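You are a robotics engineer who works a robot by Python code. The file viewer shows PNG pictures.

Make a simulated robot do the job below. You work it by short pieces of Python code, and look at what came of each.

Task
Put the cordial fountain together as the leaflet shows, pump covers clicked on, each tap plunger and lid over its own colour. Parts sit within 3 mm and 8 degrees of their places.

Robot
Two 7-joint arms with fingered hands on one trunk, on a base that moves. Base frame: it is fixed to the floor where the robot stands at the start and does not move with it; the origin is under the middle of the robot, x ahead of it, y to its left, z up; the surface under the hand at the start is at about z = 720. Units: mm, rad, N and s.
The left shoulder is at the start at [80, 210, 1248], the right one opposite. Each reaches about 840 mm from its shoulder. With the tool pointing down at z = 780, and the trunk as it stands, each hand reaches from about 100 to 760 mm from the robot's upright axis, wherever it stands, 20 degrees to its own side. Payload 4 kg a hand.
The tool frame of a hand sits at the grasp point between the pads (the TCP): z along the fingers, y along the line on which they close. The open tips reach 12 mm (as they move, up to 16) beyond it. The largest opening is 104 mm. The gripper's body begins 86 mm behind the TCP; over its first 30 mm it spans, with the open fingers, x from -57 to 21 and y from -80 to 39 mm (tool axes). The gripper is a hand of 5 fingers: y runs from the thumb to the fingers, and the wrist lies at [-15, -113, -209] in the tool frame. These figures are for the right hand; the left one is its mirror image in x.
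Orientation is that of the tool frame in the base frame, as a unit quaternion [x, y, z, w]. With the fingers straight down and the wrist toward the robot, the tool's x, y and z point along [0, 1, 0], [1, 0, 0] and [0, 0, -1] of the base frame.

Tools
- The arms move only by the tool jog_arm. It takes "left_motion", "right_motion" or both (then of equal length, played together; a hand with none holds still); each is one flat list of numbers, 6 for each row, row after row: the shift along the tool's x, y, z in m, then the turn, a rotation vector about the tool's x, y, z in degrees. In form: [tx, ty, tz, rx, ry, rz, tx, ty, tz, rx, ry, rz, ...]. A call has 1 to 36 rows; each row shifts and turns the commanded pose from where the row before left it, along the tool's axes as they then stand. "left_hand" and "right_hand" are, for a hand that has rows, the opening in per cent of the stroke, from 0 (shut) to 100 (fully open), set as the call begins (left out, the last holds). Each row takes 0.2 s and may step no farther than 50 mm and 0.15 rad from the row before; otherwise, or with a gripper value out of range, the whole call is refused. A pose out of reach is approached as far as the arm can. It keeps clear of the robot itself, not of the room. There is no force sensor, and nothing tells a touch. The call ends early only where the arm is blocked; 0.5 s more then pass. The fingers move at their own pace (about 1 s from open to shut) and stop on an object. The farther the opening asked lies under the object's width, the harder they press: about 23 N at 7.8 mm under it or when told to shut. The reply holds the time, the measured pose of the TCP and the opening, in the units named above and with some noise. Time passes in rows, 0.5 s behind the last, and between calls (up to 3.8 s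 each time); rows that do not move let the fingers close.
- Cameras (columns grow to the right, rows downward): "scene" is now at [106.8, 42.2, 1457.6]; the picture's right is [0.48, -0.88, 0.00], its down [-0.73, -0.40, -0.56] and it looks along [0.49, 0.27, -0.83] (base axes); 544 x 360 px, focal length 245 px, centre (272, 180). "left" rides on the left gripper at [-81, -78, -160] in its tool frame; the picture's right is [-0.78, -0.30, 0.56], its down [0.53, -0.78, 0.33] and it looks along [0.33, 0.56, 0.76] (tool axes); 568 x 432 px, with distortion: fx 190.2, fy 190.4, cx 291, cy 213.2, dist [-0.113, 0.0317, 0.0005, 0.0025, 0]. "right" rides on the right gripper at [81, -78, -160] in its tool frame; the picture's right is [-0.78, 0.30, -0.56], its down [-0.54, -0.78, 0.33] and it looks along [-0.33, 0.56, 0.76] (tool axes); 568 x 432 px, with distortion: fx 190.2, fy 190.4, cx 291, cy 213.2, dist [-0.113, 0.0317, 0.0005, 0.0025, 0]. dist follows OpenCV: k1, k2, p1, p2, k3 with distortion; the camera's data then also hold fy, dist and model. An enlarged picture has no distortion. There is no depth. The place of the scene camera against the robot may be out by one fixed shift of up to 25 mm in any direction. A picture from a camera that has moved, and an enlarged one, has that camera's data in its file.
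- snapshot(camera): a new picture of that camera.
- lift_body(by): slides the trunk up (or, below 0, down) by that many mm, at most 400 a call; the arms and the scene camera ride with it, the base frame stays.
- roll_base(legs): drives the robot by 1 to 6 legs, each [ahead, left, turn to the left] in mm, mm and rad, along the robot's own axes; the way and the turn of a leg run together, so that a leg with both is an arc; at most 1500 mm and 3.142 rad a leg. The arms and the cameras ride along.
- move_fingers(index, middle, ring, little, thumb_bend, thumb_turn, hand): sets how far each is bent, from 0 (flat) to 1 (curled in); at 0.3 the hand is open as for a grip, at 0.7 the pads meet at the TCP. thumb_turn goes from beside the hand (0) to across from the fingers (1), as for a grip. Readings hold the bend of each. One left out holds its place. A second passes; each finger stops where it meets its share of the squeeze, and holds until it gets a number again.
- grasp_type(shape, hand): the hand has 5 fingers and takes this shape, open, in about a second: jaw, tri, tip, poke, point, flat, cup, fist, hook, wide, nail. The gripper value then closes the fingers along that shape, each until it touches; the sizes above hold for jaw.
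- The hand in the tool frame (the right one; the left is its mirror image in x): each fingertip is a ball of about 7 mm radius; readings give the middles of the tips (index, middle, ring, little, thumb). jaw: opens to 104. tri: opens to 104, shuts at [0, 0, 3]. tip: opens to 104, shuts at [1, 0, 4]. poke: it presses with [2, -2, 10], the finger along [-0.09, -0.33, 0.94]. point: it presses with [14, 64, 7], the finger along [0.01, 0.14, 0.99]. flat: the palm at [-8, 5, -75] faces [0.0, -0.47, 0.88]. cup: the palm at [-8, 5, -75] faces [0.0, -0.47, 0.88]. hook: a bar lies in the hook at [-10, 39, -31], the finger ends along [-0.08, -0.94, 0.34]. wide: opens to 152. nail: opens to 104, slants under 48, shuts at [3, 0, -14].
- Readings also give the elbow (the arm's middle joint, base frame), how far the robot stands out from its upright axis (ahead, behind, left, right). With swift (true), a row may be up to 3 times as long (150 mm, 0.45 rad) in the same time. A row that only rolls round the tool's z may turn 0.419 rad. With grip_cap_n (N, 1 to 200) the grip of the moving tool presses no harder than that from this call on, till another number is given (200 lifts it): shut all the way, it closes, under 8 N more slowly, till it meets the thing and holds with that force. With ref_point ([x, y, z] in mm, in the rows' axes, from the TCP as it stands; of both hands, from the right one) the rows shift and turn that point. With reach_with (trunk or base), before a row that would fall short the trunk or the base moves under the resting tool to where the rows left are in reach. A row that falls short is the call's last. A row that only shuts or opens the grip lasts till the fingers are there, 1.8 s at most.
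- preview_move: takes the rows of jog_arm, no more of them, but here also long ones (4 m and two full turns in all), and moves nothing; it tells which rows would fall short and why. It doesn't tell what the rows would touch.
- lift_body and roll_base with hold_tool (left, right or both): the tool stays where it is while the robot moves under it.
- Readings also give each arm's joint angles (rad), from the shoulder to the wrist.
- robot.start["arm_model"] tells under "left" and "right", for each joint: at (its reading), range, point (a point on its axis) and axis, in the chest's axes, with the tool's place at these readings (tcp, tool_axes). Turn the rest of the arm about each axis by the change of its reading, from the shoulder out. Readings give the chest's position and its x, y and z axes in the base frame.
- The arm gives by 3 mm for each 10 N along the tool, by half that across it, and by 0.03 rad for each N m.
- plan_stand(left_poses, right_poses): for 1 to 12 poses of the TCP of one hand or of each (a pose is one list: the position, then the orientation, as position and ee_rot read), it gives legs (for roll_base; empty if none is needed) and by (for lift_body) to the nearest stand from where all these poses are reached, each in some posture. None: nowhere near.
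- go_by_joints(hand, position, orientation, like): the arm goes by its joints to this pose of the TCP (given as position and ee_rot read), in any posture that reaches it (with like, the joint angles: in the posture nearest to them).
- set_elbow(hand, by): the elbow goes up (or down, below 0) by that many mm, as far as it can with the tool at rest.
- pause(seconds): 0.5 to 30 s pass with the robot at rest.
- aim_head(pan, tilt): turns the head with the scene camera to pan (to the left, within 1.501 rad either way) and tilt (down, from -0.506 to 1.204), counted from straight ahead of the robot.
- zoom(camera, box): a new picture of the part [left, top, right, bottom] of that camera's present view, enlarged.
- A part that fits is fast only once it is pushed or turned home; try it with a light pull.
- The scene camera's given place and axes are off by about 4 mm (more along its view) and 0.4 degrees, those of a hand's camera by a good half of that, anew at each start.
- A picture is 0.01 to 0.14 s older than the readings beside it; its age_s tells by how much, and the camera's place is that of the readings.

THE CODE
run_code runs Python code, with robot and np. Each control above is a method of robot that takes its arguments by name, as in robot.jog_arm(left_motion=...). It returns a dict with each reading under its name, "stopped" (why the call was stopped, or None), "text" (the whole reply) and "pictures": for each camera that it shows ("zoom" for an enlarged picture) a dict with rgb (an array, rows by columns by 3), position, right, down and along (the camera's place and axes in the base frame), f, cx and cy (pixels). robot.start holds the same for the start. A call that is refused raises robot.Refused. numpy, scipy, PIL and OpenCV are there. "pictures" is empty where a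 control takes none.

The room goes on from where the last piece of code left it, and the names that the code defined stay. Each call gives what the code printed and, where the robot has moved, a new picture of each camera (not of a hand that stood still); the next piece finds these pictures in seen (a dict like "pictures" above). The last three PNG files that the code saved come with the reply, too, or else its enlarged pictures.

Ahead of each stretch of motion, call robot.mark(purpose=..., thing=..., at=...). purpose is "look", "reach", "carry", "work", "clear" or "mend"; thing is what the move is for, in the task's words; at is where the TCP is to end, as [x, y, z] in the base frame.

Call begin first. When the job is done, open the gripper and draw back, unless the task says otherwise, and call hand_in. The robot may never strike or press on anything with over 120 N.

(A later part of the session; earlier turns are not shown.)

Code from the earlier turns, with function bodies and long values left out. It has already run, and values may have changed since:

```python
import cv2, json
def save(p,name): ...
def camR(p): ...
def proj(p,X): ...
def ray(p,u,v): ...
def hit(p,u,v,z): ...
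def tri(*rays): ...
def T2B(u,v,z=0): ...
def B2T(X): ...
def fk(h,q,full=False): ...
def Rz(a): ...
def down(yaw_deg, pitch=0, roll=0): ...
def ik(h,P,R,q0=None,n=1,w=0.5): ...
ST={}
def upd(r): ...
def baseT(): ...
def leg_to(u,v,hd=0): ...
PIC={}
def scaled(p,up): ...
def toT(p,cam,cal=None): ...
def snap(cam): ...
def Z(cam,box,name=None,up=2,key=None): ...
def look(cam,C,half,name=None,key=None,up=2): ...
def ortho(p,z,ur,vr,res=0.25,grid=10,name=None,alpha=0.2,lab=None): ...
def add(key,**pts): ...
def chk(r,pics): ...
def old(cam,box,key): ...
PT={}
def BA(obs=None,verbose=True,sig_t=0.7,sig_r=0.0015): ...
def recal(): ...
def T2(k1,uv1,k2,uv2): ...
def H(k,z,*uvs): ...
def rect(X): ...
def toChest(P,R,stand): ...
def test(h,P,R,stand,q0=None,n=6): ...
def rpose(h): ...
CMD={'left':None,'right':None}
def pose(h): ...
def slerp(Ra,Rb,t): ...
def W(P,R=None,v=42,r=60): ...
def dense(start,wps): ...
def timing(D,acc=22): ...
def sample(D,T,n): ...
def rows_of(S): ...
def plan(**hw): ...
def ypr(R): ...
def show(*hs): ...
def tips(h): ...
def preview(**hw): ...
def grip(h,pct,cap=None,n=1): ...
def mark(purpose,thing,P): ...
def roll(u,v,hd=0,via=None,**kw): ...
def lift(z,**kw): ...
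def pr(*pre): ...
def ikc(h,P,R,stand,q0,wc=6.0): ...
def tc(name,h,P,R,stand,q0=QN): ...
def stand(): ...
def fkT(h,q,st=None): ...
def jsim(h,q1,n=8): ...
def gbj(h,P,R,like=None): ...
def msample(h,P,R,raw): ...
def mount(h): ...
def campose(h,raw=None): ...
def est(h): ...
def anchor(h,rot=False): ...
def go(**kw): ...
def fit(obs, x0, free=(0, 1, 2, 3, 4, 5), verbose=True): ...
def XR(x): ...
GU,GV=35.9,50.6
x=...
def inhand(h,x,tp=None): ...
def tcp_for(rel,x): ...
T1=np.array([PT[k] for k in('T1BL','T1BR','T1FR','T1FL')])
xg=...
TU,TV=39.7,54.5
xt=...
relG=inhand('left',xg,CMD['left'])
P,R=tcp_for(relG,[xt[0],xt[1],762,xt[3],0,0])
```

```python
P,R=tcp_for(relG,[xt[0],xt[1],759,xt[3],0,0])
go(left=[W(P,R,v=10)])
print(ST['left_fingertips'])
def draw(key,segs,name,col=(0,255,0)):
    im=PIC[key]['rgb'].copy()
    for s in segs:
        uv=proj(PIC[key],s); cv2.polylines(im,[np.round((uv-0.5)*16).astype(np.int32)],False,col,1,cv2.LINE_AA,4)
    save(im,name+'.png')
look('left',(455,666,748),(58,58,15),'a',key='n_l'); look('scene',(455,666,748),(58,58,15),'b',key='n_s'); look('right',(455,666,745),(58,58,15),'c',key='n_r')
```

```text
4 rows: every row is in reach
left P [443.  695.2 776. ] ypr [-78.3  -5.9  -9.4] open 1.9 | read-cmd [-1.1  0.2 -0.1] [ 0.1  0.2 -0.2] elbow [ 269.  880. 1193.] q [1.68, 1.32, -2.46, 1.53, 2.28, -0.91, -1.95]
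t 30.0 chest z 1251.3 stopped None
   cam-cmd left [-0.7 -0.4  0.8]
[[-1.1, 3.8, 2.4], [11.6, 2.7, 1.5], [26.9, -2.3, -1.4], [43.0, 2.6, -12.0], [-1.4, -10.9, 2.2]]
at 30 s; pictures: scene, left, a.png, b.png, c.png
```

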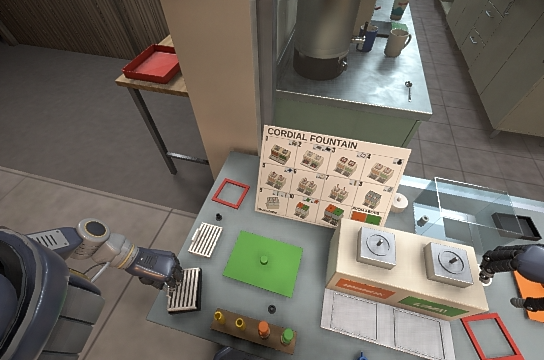

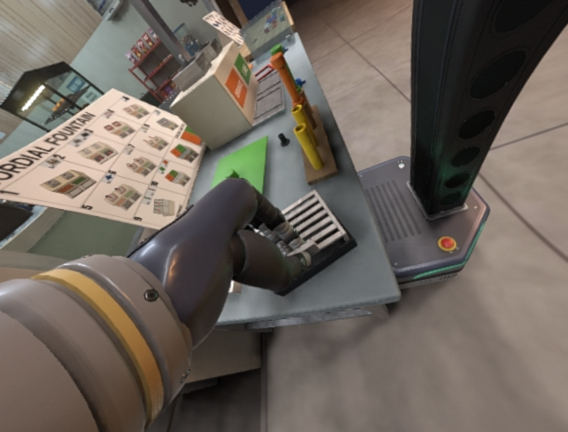

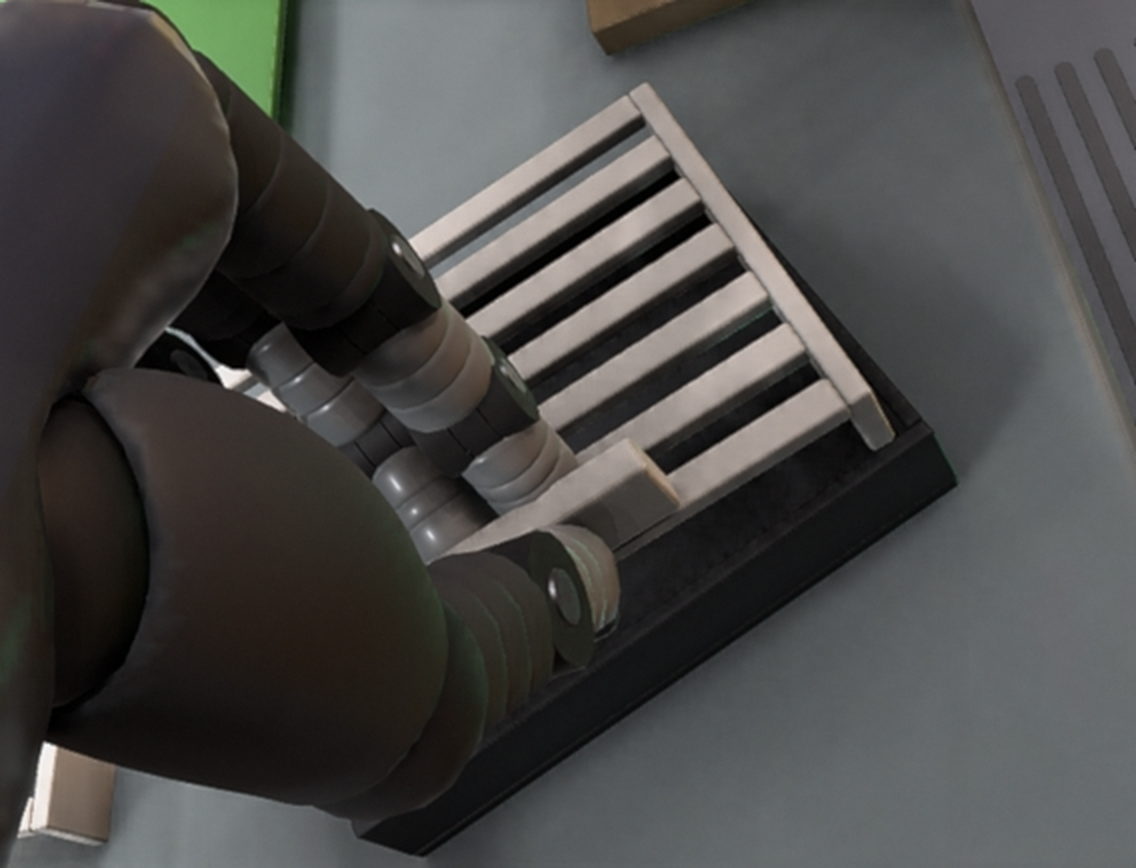

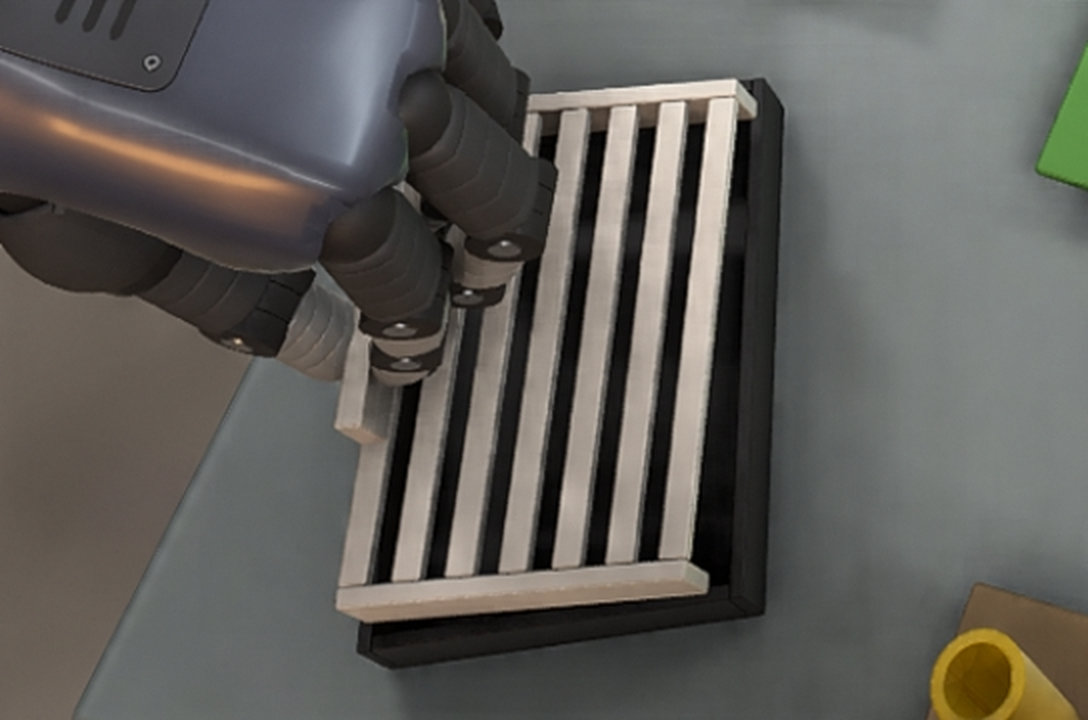

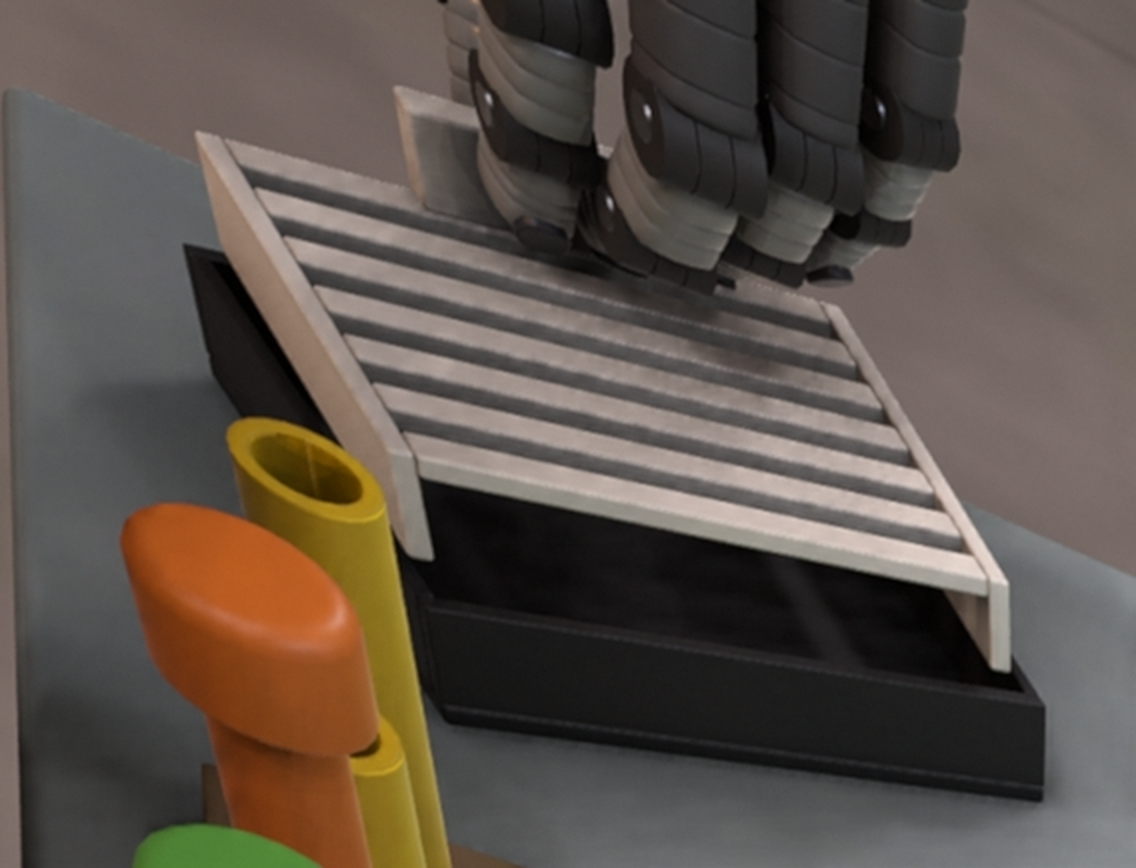

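```python
xg=fit([('n_l',(GU,-GV,0),(648,81)),('n_l',(-GU,-GV,0),(872,388)),('n_l',(-GU,-GV,-16),(896,437)),('n_l',(-GU+6,-20,16),(626,437)),('n_l',(-GU,-20,16),(646,463)),('n_l',(-GU,-20,0),(681,502)),
     ('n_s',(GU,GV,0),(737,80)),('n_s',(GU,-GV,0),(688,576)),('n_s',(-GU,-GV,0),(336,605)),('n_s',(GU,-GV,-16),(708,591)),('n_s',(-GU,-GV,-16),(366,622)),('n_s',(-GU,-20,16),(335,429)),
     ('n_r',(-GU,-GV,0),(194,131)),('n_r',(GU,-GV,0),(393,456)),('n_r',(GU,GV,0),(1008,585)),('n_r',(GU,-GV,-16),(412,558)),('n_r',(GU,GV,-16),(1009,670)),('n_r',(-GU,-20,16),(393,86))],[455,666,768,-60,0,0])
xt=fit([('n_l',(-TU,-TV,0),(932,430)),('n_l',(-TU,-TV,-21.5),(959,484)),('n_l',(-TU,TV,-21.5),(423,856)),
   ('n_s',(TU,TV,0),(765,78)),('n_s',(TU,-TV,0),(744,598)),('n_s',(-TU,-TV,0),(356,651)),('n_s',(TU,-TV,-21.5),(765,613)),('n_s',(-TU,-TV,-21.5),(388,669)),
   ('n_r',(-TU,-TV,0),(183,244)),('n_r',(TU,TV,0),(1046,705)),('n_r',(TU,TV,-21.5),(1043,800)),('n_r',(TU,-TV,-21.5),(447,722))],[455,666,741,-68,0,0])
relG=inhand('left',xg,CMD['left']); P,R=tcp_for(relG,[xt[0],xt[1],758,xt[3],0,0]); print(P,ypr(R))
```

```text
fit [455.3 665.7 759.4 -71.2  -0.8   0.6] sd [0.1 0.1 0.1 0.1 0.2 0.2] res [12.0, 7.0, 6.0, 5.0, 4.0, 7.0, 6.0, 7.0, 8.0, 8.0, 6.0, 8.0, 5.0, 4.0, 5.0, 7.0, 4.0, 8.0]
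fit [456.1 666.7 738.7 -68.2   0.9   0.4] sd [0.1 0.2 0.2 0.1 0.3 0.2] res [6.0, 5.0, 3.0, 3.0, 6.0, 8.0, 5.0, 8.0, 8.0, 7.0, 6.0, 4.0]
[443.6 695.2 775.1] [-74.9  -5.3 -10. ]
at 30 s; pictures: none, as the robot has not moved
```

```python
P,R=tcp_for(relG,[xt[0],xt[1],757,xt[3],0,0])
go(left=[W(P,R,v=8,r=1),W(P-[0,0,19.5],R,v=8)])
print(ST['left_fingertips'])
look('left',(455,666,740),(58,58,15),'a',key='n_l'); look('scene',(455,666,740),(58,58,15),'b',key='n_s')
```

```text
5 rows: every row is in reach
left P [444.2 694.2 762.6] ypr [-75.1  -5.5  -9.1] open 2.2 | read-cmd [ 0.7 -1.   8. ] [-0.  -0.9 -0. ] elbow [ 267.  879. 1183.] q [1.69, 1.29, -2.48, 1.51, 2.29, -0.86, -1.95]
t 31.4 chest z 1248.2 stopped None
   cam-cmd left [ 1.1 -2.   7.7]
[[-3.7, 4.1, 2.6], [11.4, 2.3, 0.4], [26.0, -3.7, -2.7], [43.0, 2.6, -12.0], [-2.1, -11.2, 3.0]]
at 31 s; pictures: scene, left, a.png, b.png
```

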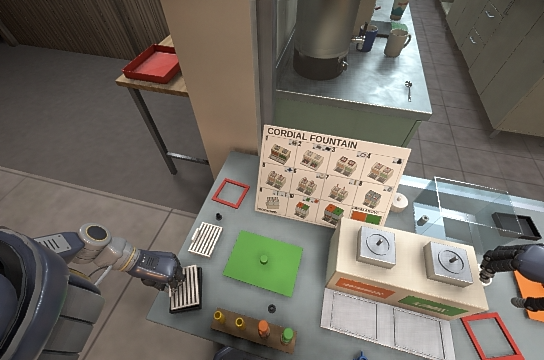

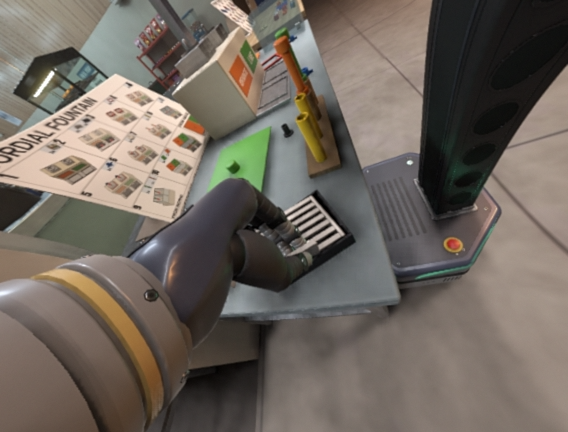

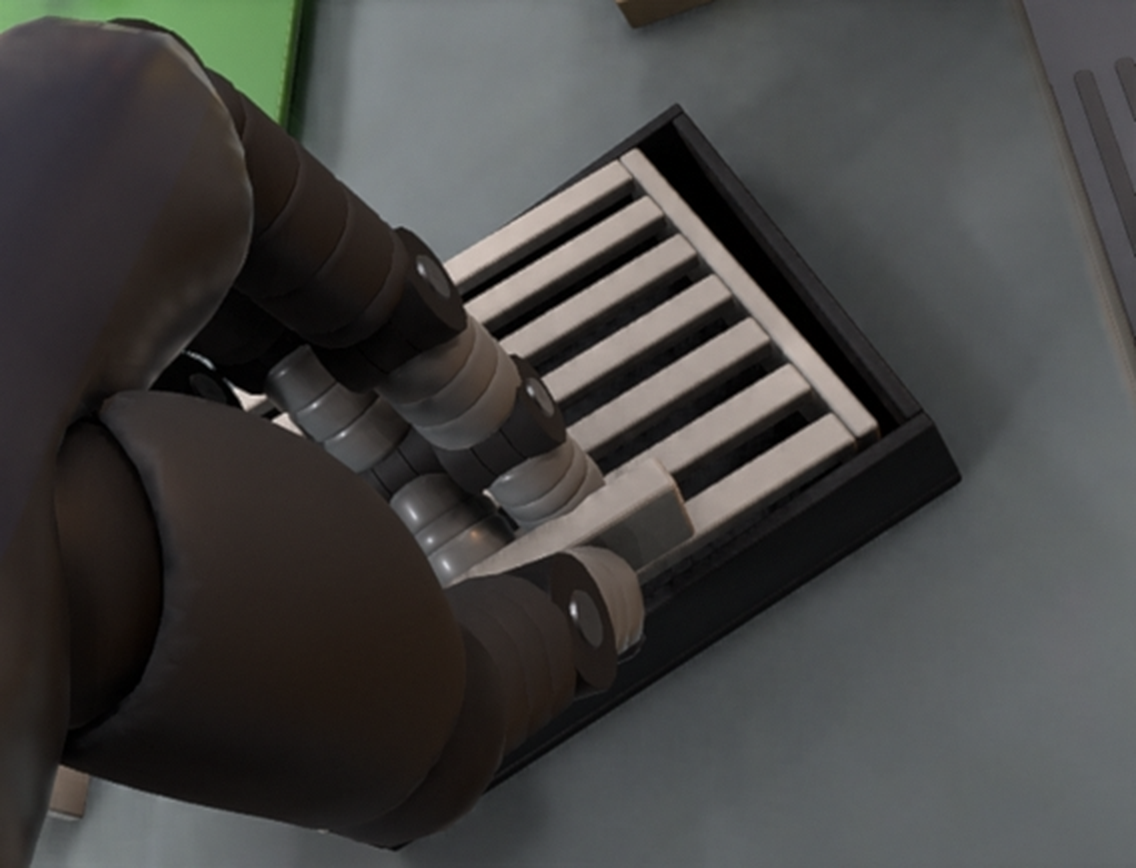

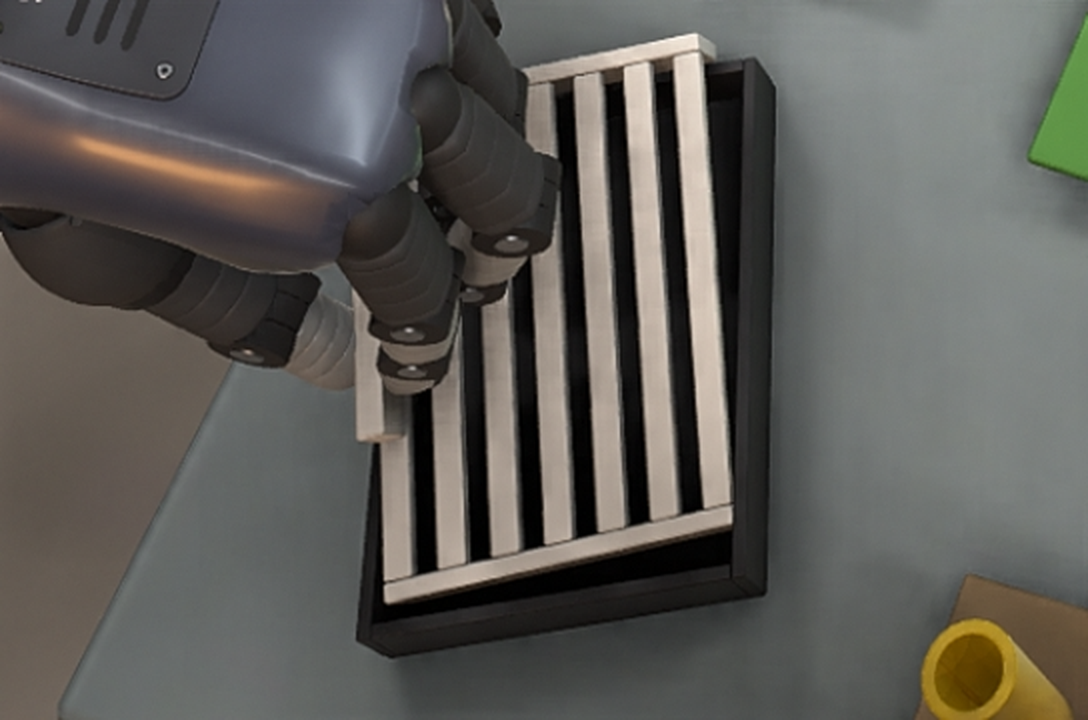

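```python
look('right',(455,666,740),(58,58,15),'c',key='n_r')
xg=fit([('n_l',(GU,-GV,0),(636,148)),('n_l',(-GU,-GV,0),(878,427)),('n_l',(-GU+6,-20,16),(651,457)),('n_l',(-GU,-20,16),(672,483)),('n_l',(-GU,-20,0),(694,533)),
     ('n_s',(GU,GV,0),(696,33)),('n_s',(GU,-GV,0),(733,524)),('n_s',(-GU,-GV,0),(385,604)),('n_s',(-GU,-20,16),(357,441))],[455,666,748,-65,0,0])
xt=fit([('n_l',(-TU,-TV,0),(930,420)),('n_l',(-TU,-TV,-21.5),(961,479)),('n_l',(TU,-TV,0),(677,103)),
   ('n_s',(TU,TV,0),(756,57)),('n_s',(TU,-TV,0),(747,579)),('n_s',(-TU,-TV,0),(357,640)),('n_s',(TU,-TV,-21.5),(767,594)),('n_s',(-TU,-TV,-21.5),(390,658))],[455,666,741,-68,0,0])
```

```text
fit [459.8 669.4 749.9 -63.7   0.2  10.6] sd [0.1 0.2 0.5 0.2 0.4 0.6] res [1.0, 1.0, 5.0, 3.0, 5.0, 3.0, 2.0, 4.0, 2.0]
fit [457.  665.7 741.8 -67.1   1.2   0.9] sd [0.2 0.2 0.6 0.2 0.4 0.6] res [3.0, 2.0, 1.0, 1.0, 3.0, 1.0, 1.0, 3.0]
at 31 s; pictures: c.png
```

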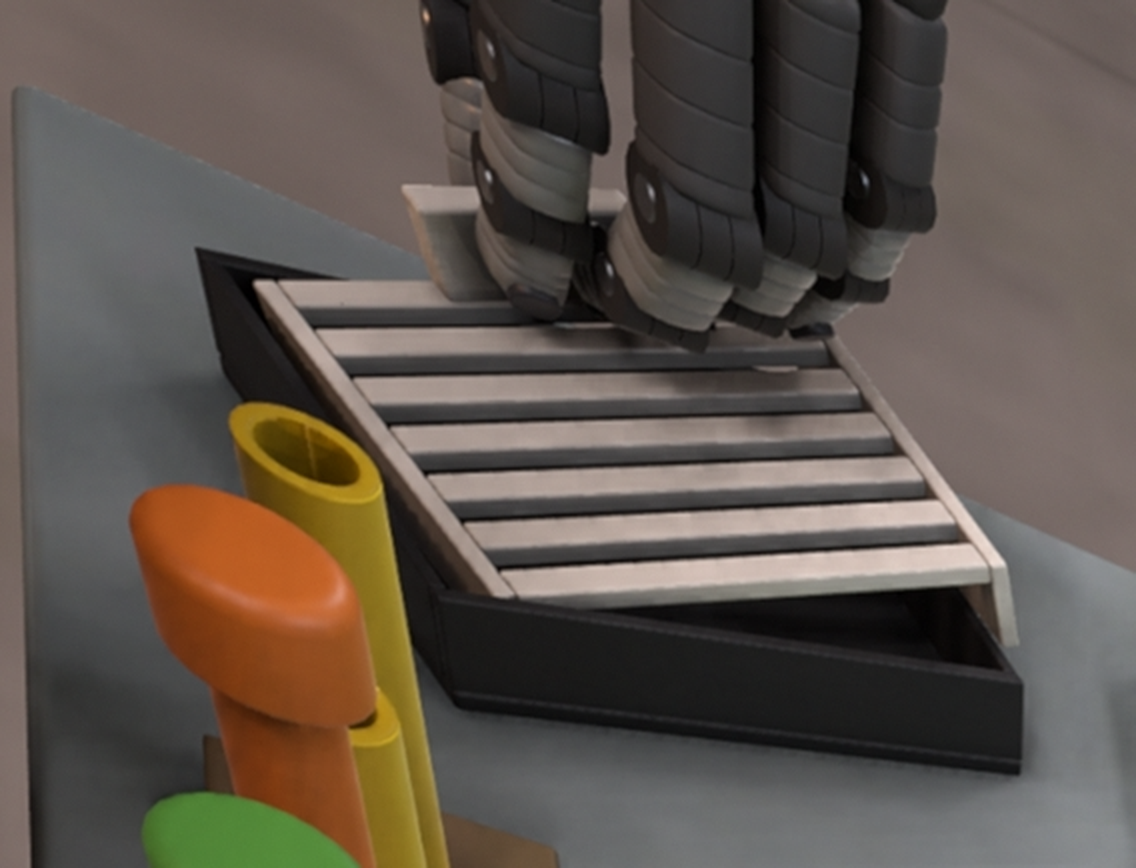

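```python
relG=inhand('left',xg,est('left'))
ax=np.array([-np.sin(np.radians(xt[3])),np.cos(np.radians(xt[3]))])
c1=xt[:2]-2.4*ax; c2=xt[:2]-1.2*ax
A=tcp_for(relG,[xg[0],xg[1],xg[2]+1,xg[3],xg[4],xg[5]]); B=tcp_for(relG,[*c1,750.5,xt[3],0,10.5]); C=tcp_for(relG,[*c2,741.5,xt[3],0,1.0])
for p in(A,B,C): print(p[0],ypr(p[1]))
mark('mend','drip grate: seat the rail that caught on the tray wall',C[0])
go(left=[W(*A,v=8,r=1),W(*B,v=5,r=1),W(*C,v=4)])
print(ST['left_fingertips'])
look('scene',(455,666,740),(58,58,15),'b',key='n_s'); look('right',(455,666,740),(58,58,15),'c',key='n_r')
```

```text
[444.5 693.6 763.4] [-75.1  -5.5  -9.1]
[440.9 689.9 762.9] [-78.5  -5.8  -9.2]
[444.  691.2 754.2] [-77.4  -7.6 -18.6]
6 rows: every row is in reach
left P [443.7 690.5 765. ] ypr [-77.7  -8.1 -16.8] open 1.1 | read-cmd [-0.2 -0.7 10.8] [-0.1 -1.9 -0.1] elbow [ 291.  876. 1168.] q [1.6, 1.24, -2.42, 1.38, 2.3, -1.05, -1.9]
t 32.9 chest z 1250.5 stopped None
   cam-cmd left [-1.  -1.2  9.8]
[[-3.2, 5.1, 4.3], [10.9, 2.5, 1.2], [26.5, -5.1, -6.5], [41.7, 1.7, -13.1], [-2.6, -10.7, 1.4]]
at 33 s; pictures: scene, left, b.png, c.png
```

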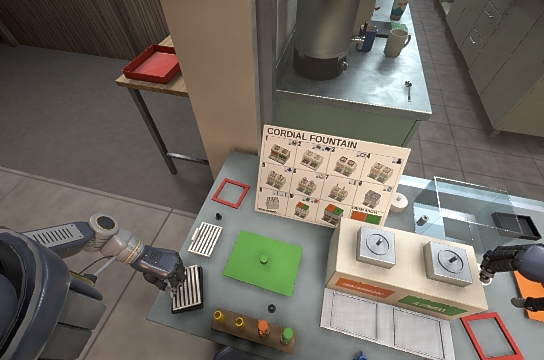

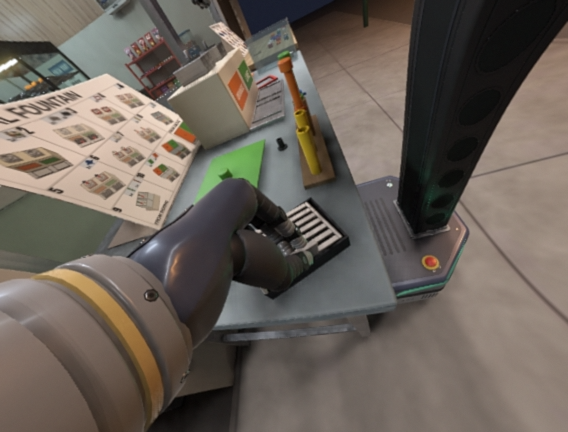

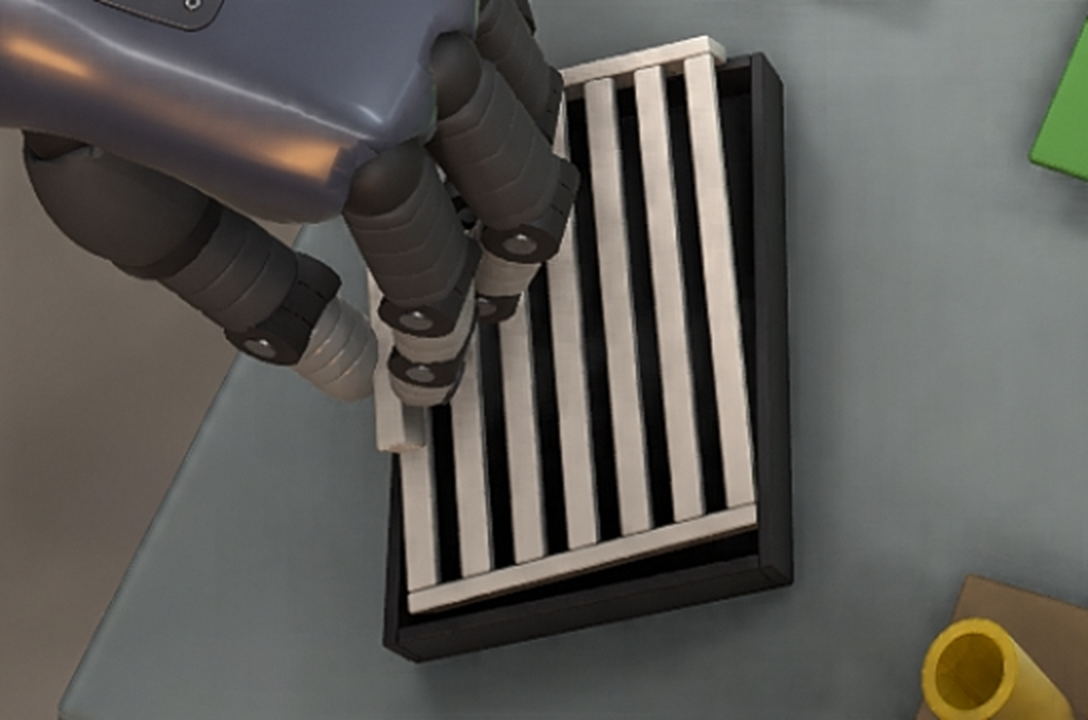

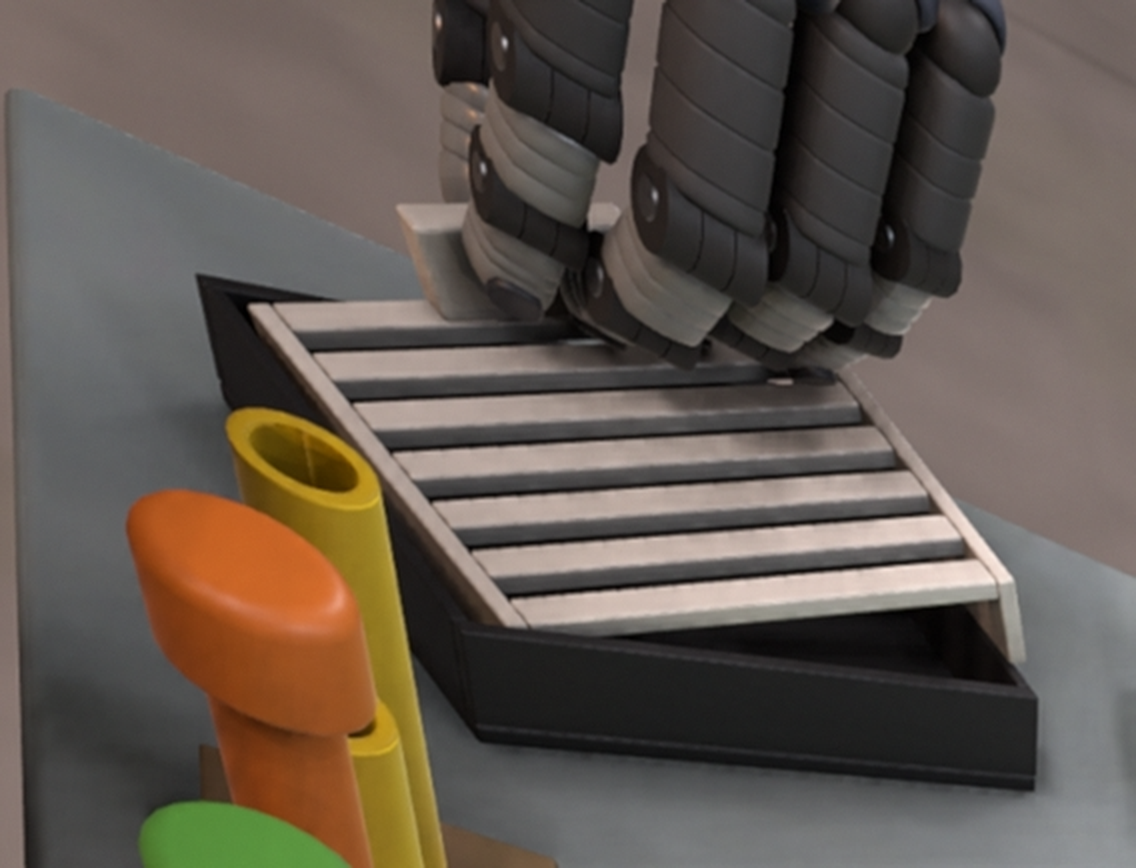

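```python
P,R=est('left')
go(left=[W(P+[0,0,4],down(-78,-7,-12),v=8)])
print(ST['left_fingertips'])
look('left',(455,663,745),(58,58,15),'a',key='n_l');look('scene',(455,663,745),(58,58,15),'b',key='n_s'); look('right',(455,663,745),(58,58,15),'c',key='n_r')
```

```text
left P [442.7 690.7 768.6] ypr [-78.  -7. -12.] open 1.6 | read-cmd [-0.6  0.6  0.2] [ 0.  0. -0.] elbow [ 271.  876. 1174.] q [1.68, 1.27, -2.43, 1.48, 2.25, -0.97, -1.92]
t 34.1 chest z 1250.7 stopped None
   cam-cmd left [-0.4  0.8  0.4]
[[-2.2, 7.0, 4.5], [9.7, 3.9, 1.2], [26.6, -1.6, -3.0], [42.0, 2.6, -12.2], [-2.1, -9.5, 2.4]]
at 34 s; pictures: scene, left, a.png, b.png, c.png
```

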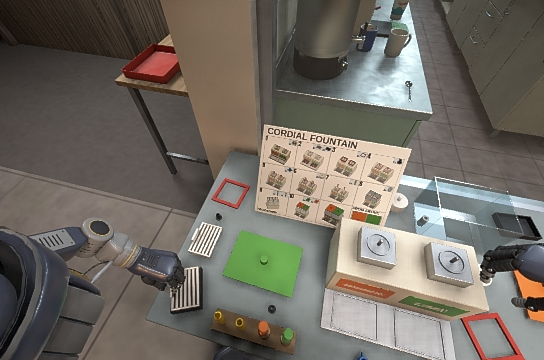

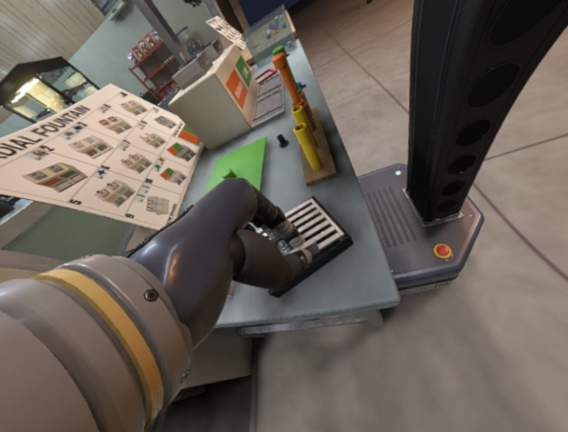

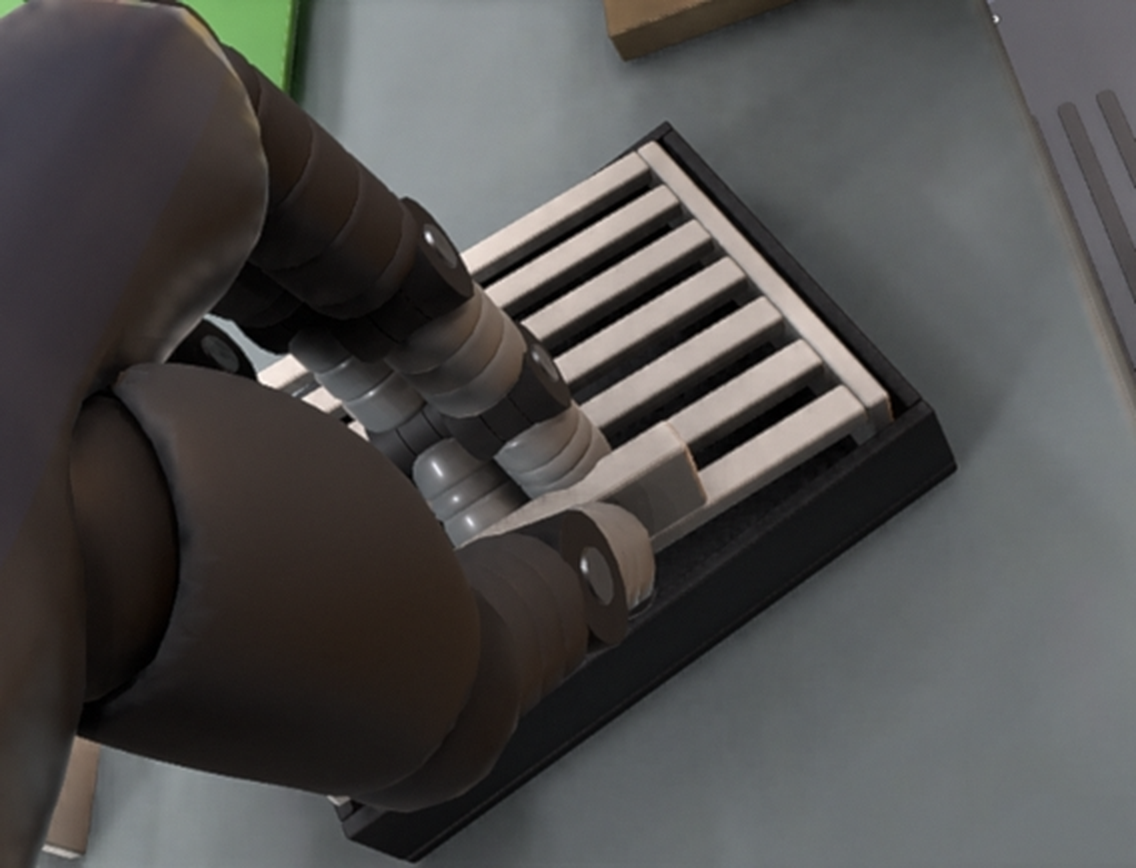

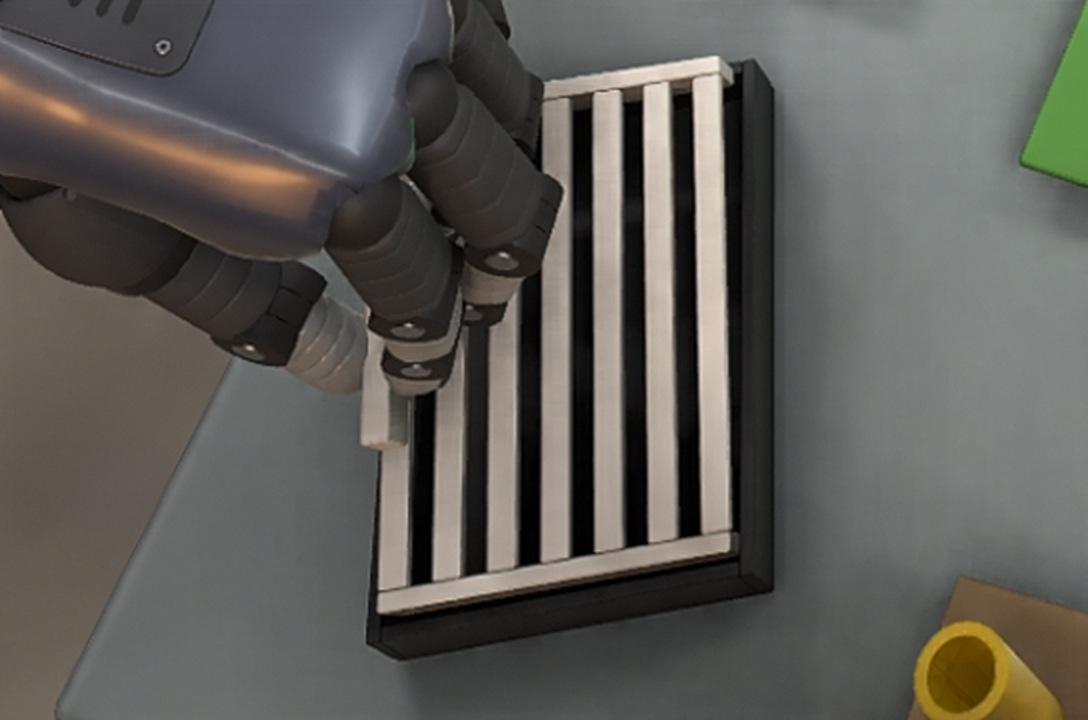

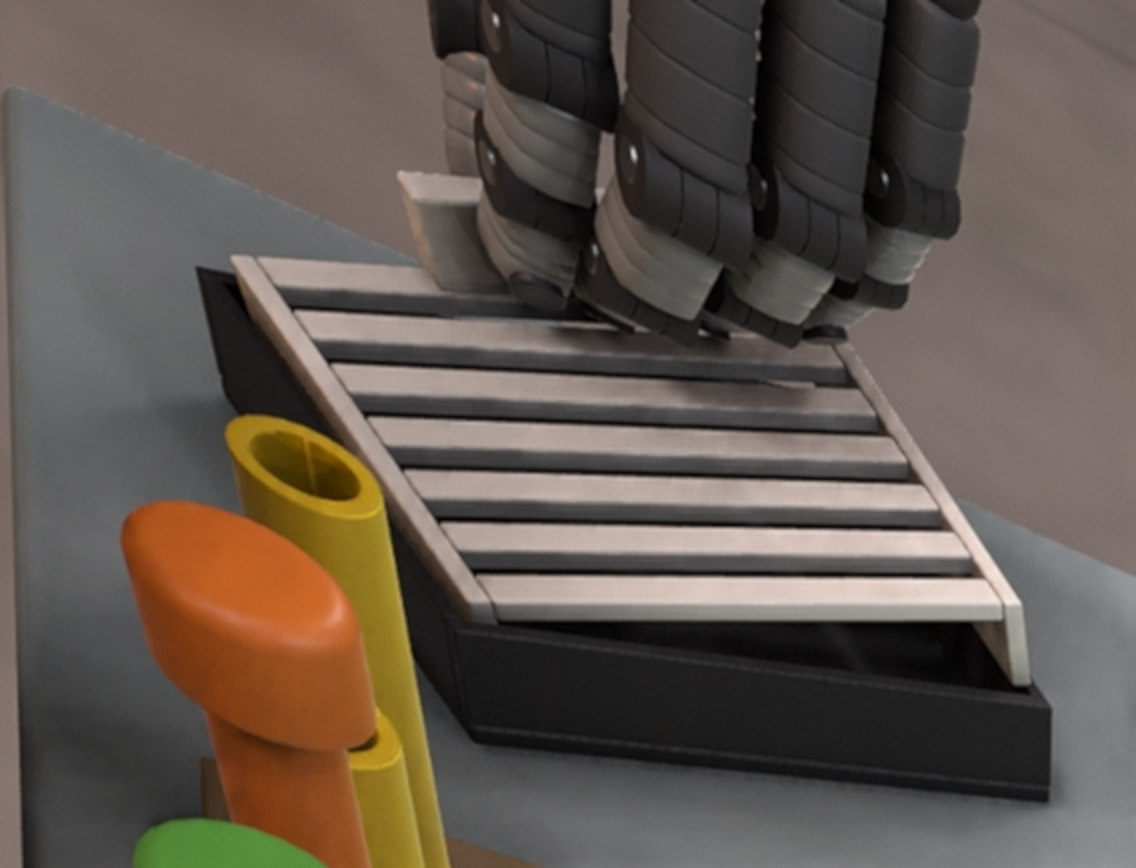

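```python
xg=fit([('n_l',(GU,-GV,0),(655,139)),('n_l',(-GU,-GV,0),(888,395)),('n_l',(-GU+6,-20,16),(666,419)),('n_l',(-GU,-20,16),(688,447)),('n_l',(-GU,-20,0),(706,500)),
     ('n_s',(GU,GV,0),(719,56)),('n_s',(GU,-GV,0),(731,549)),('n_s',(-GU,-GV,0),(377,613)),('n_s',(-GU,-20,16),(361,444)),
     ('n_r',(-GU,-GV,0),(229,256)),('n_r',(GU,-GV,0),(472,604)),('n_r',(GU,GV,0),(1021,601)),('n_r',(GU,GV,-16),(1030,684)),('n_r',(-GU,-20,16),(397,171))],[455,666,748,-65,0,0])
xt=fit([('n_l',(-TU,-TV,0),(930,409)),('n_l',(-TU,-TV,-21.5),(957,467)),('n_l',(TU,-TV,0),(666,121)),('n_l',(-TU,TV,-21.5),(414,861)),
   ('n_s',(TU,TV,0),(754,58)),('n_s',(TU,-TV,0),(754,576)),('n_s',(-TU,-TV,0),(366,642)),('n_s',(TU,-TV,-21.5),(774,590)),('n_s',(-TU,-TV,-21.5),(398,660)),
   ('n_r',(-TU,-TV,0),(194,265)),('n_r',(TU,TV,0),(1052,709)),('n_r',(TU,TV,-21.5),(1049,802)),('n_r',(TU,-TV,-21.5),(478,743))],[455,666,741,-68,0,0])
pt,Rt=XR(xt); pg,Rg=XR(xg)
for m in[(GU,GV,-16),(-GU,GV,-16),(GU,-GV,-16),(-GU,-GV,-16),(GU,-GV,0),(-GU,-GV,0)]: print(m,Rt.T@(Rg@m+pg-pt))
look('right',Rt@[TU,TV,0]+pt,14,'a'); look('left',Rt@[-TU,TV,0]+pt,14,'b');look('scene',Rt@[TU-10,TV,0]+pt,20,'c')
```

```text
fit [458.1 663.3 749.6 -65.6   2.5   8.3] sd [0.1 0.2 0.2 0.2 0.2 0.2] res [9.0, 7.0, 3.0, 4.0, 7.0, 7.0, 8.0, 11.0, 9.0, 5.0, 5.0, 4.0, 7.0, 7.0]
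fit [458.1 663.3 738.5 -66.    0.8  -0.1] sd [0.1 0.1 0.2 0.1 0.3 0.2] res [5.0, 6.0, 7.0, 3.0, 7.0, 7.0, 9.0, 7.0, 8.0, 7.0, 6.0, 6.0, 7.0]
(35.9, 50.6, -16) [35.1 52.6  1.5]
(-35.9, 50.6, -16) [-36.7  52.1   3.7]
(35.9, -50.6, -16) [ 35.4 -47.5 -13.2]
(-35.9, -50.6, -16) [-36.4 -48.  -11. ]
(35.9, -50.6, 0) [ 35.9 -49.8   2.6]
(-35.9, -50.6, 0) [-35.9 -50.3   4.8]
at 34 s; pictures: a.png, b.png, c.png
```

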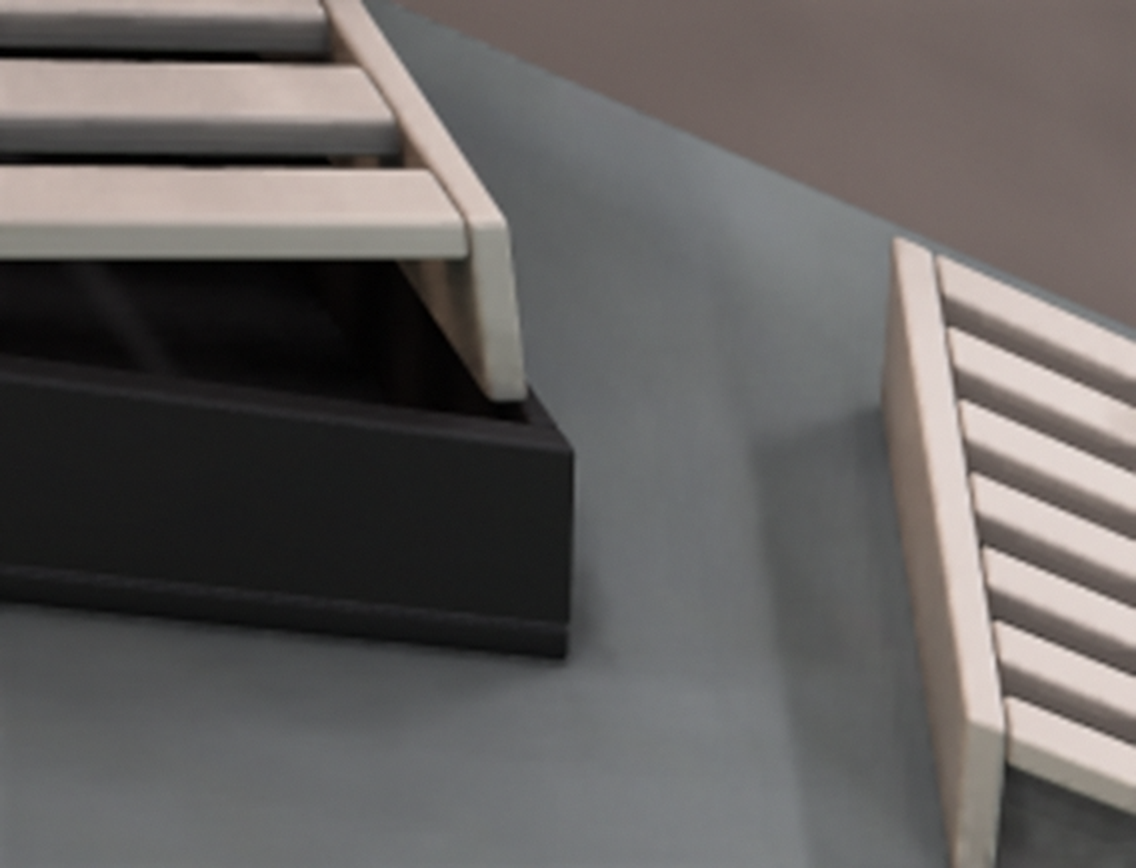

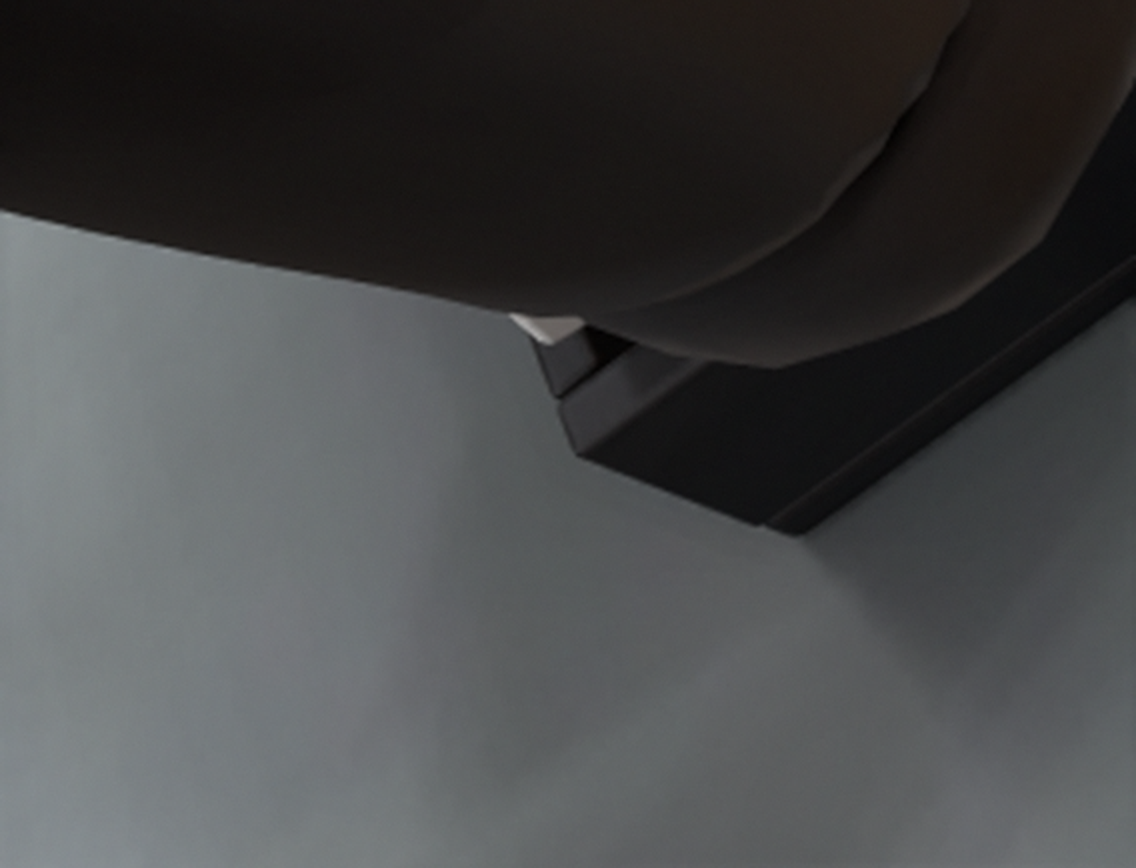

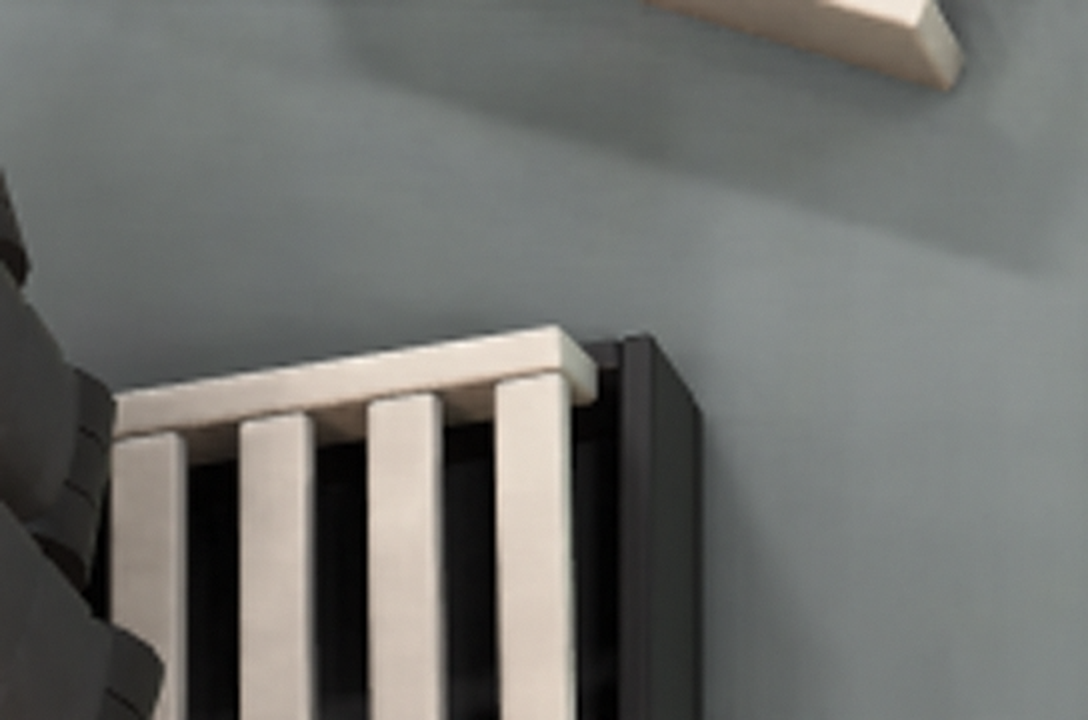

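```python
relG=inhand('left',xg,CMD['left'])
c=(Rt@[0.3,-3.5,0]+pt)[:2]
A=tcp_for(relG,[*c,750,xt[3],0.8,8]); B=tcp_for(relG,[*c,745,xt[3],0.5,3.5]); C=tcp_for(relG,[*(Rt@[0.3,-3.0,0]+pt)[:2],738,xt[3],0.3,0.5])
for p in(A,B,C): print(p[0],ypr(p[1]))
go(left=[W(*A,v=3,r=0.5),W(*B,v=4,r=1),W(*C,v=5)])
print(ST['left_fingertips'])
look('scene',(455,663,740),(58,58,15),'b',key='n_s'); look('right',(455,663,740),(58,58,15),'c',key='n_r')
```

```text
[440.3 689.1 767.9] [-78.4  -8.8 -11.9]
[441.5 689.8 762.9] [-77.7 -10.  -16.3]
[442.7 690.4 755.8] [-77.1 -10.8 -19.3]
5 rows: every row is in reach
left P [442.4 691.6 756.8] ypr [-77.2 -10.9 -19.5] open 1.5 | read-cmd [-0.3  1.2  1. ] [-0.2  0.1 -0.1] elbow [ 286.  873. 1142.] q [1.61, 1.17, -2.39, 1.29, 2.28, -1.16, -1.92]
t 35.7 chest z 1248.3 stopped None
   cam-cmd left [-1.   0.   0.6]
[[-2.2, 7.0, 4.5], [9.7, 3.9, 1.2], [27.0, -2.5, -1.5], [42.0, 2.6, -12.2], [-2.9, -9.8, 2.0]]
at 36 s; pictures: scene, left, b.png, c.png
```

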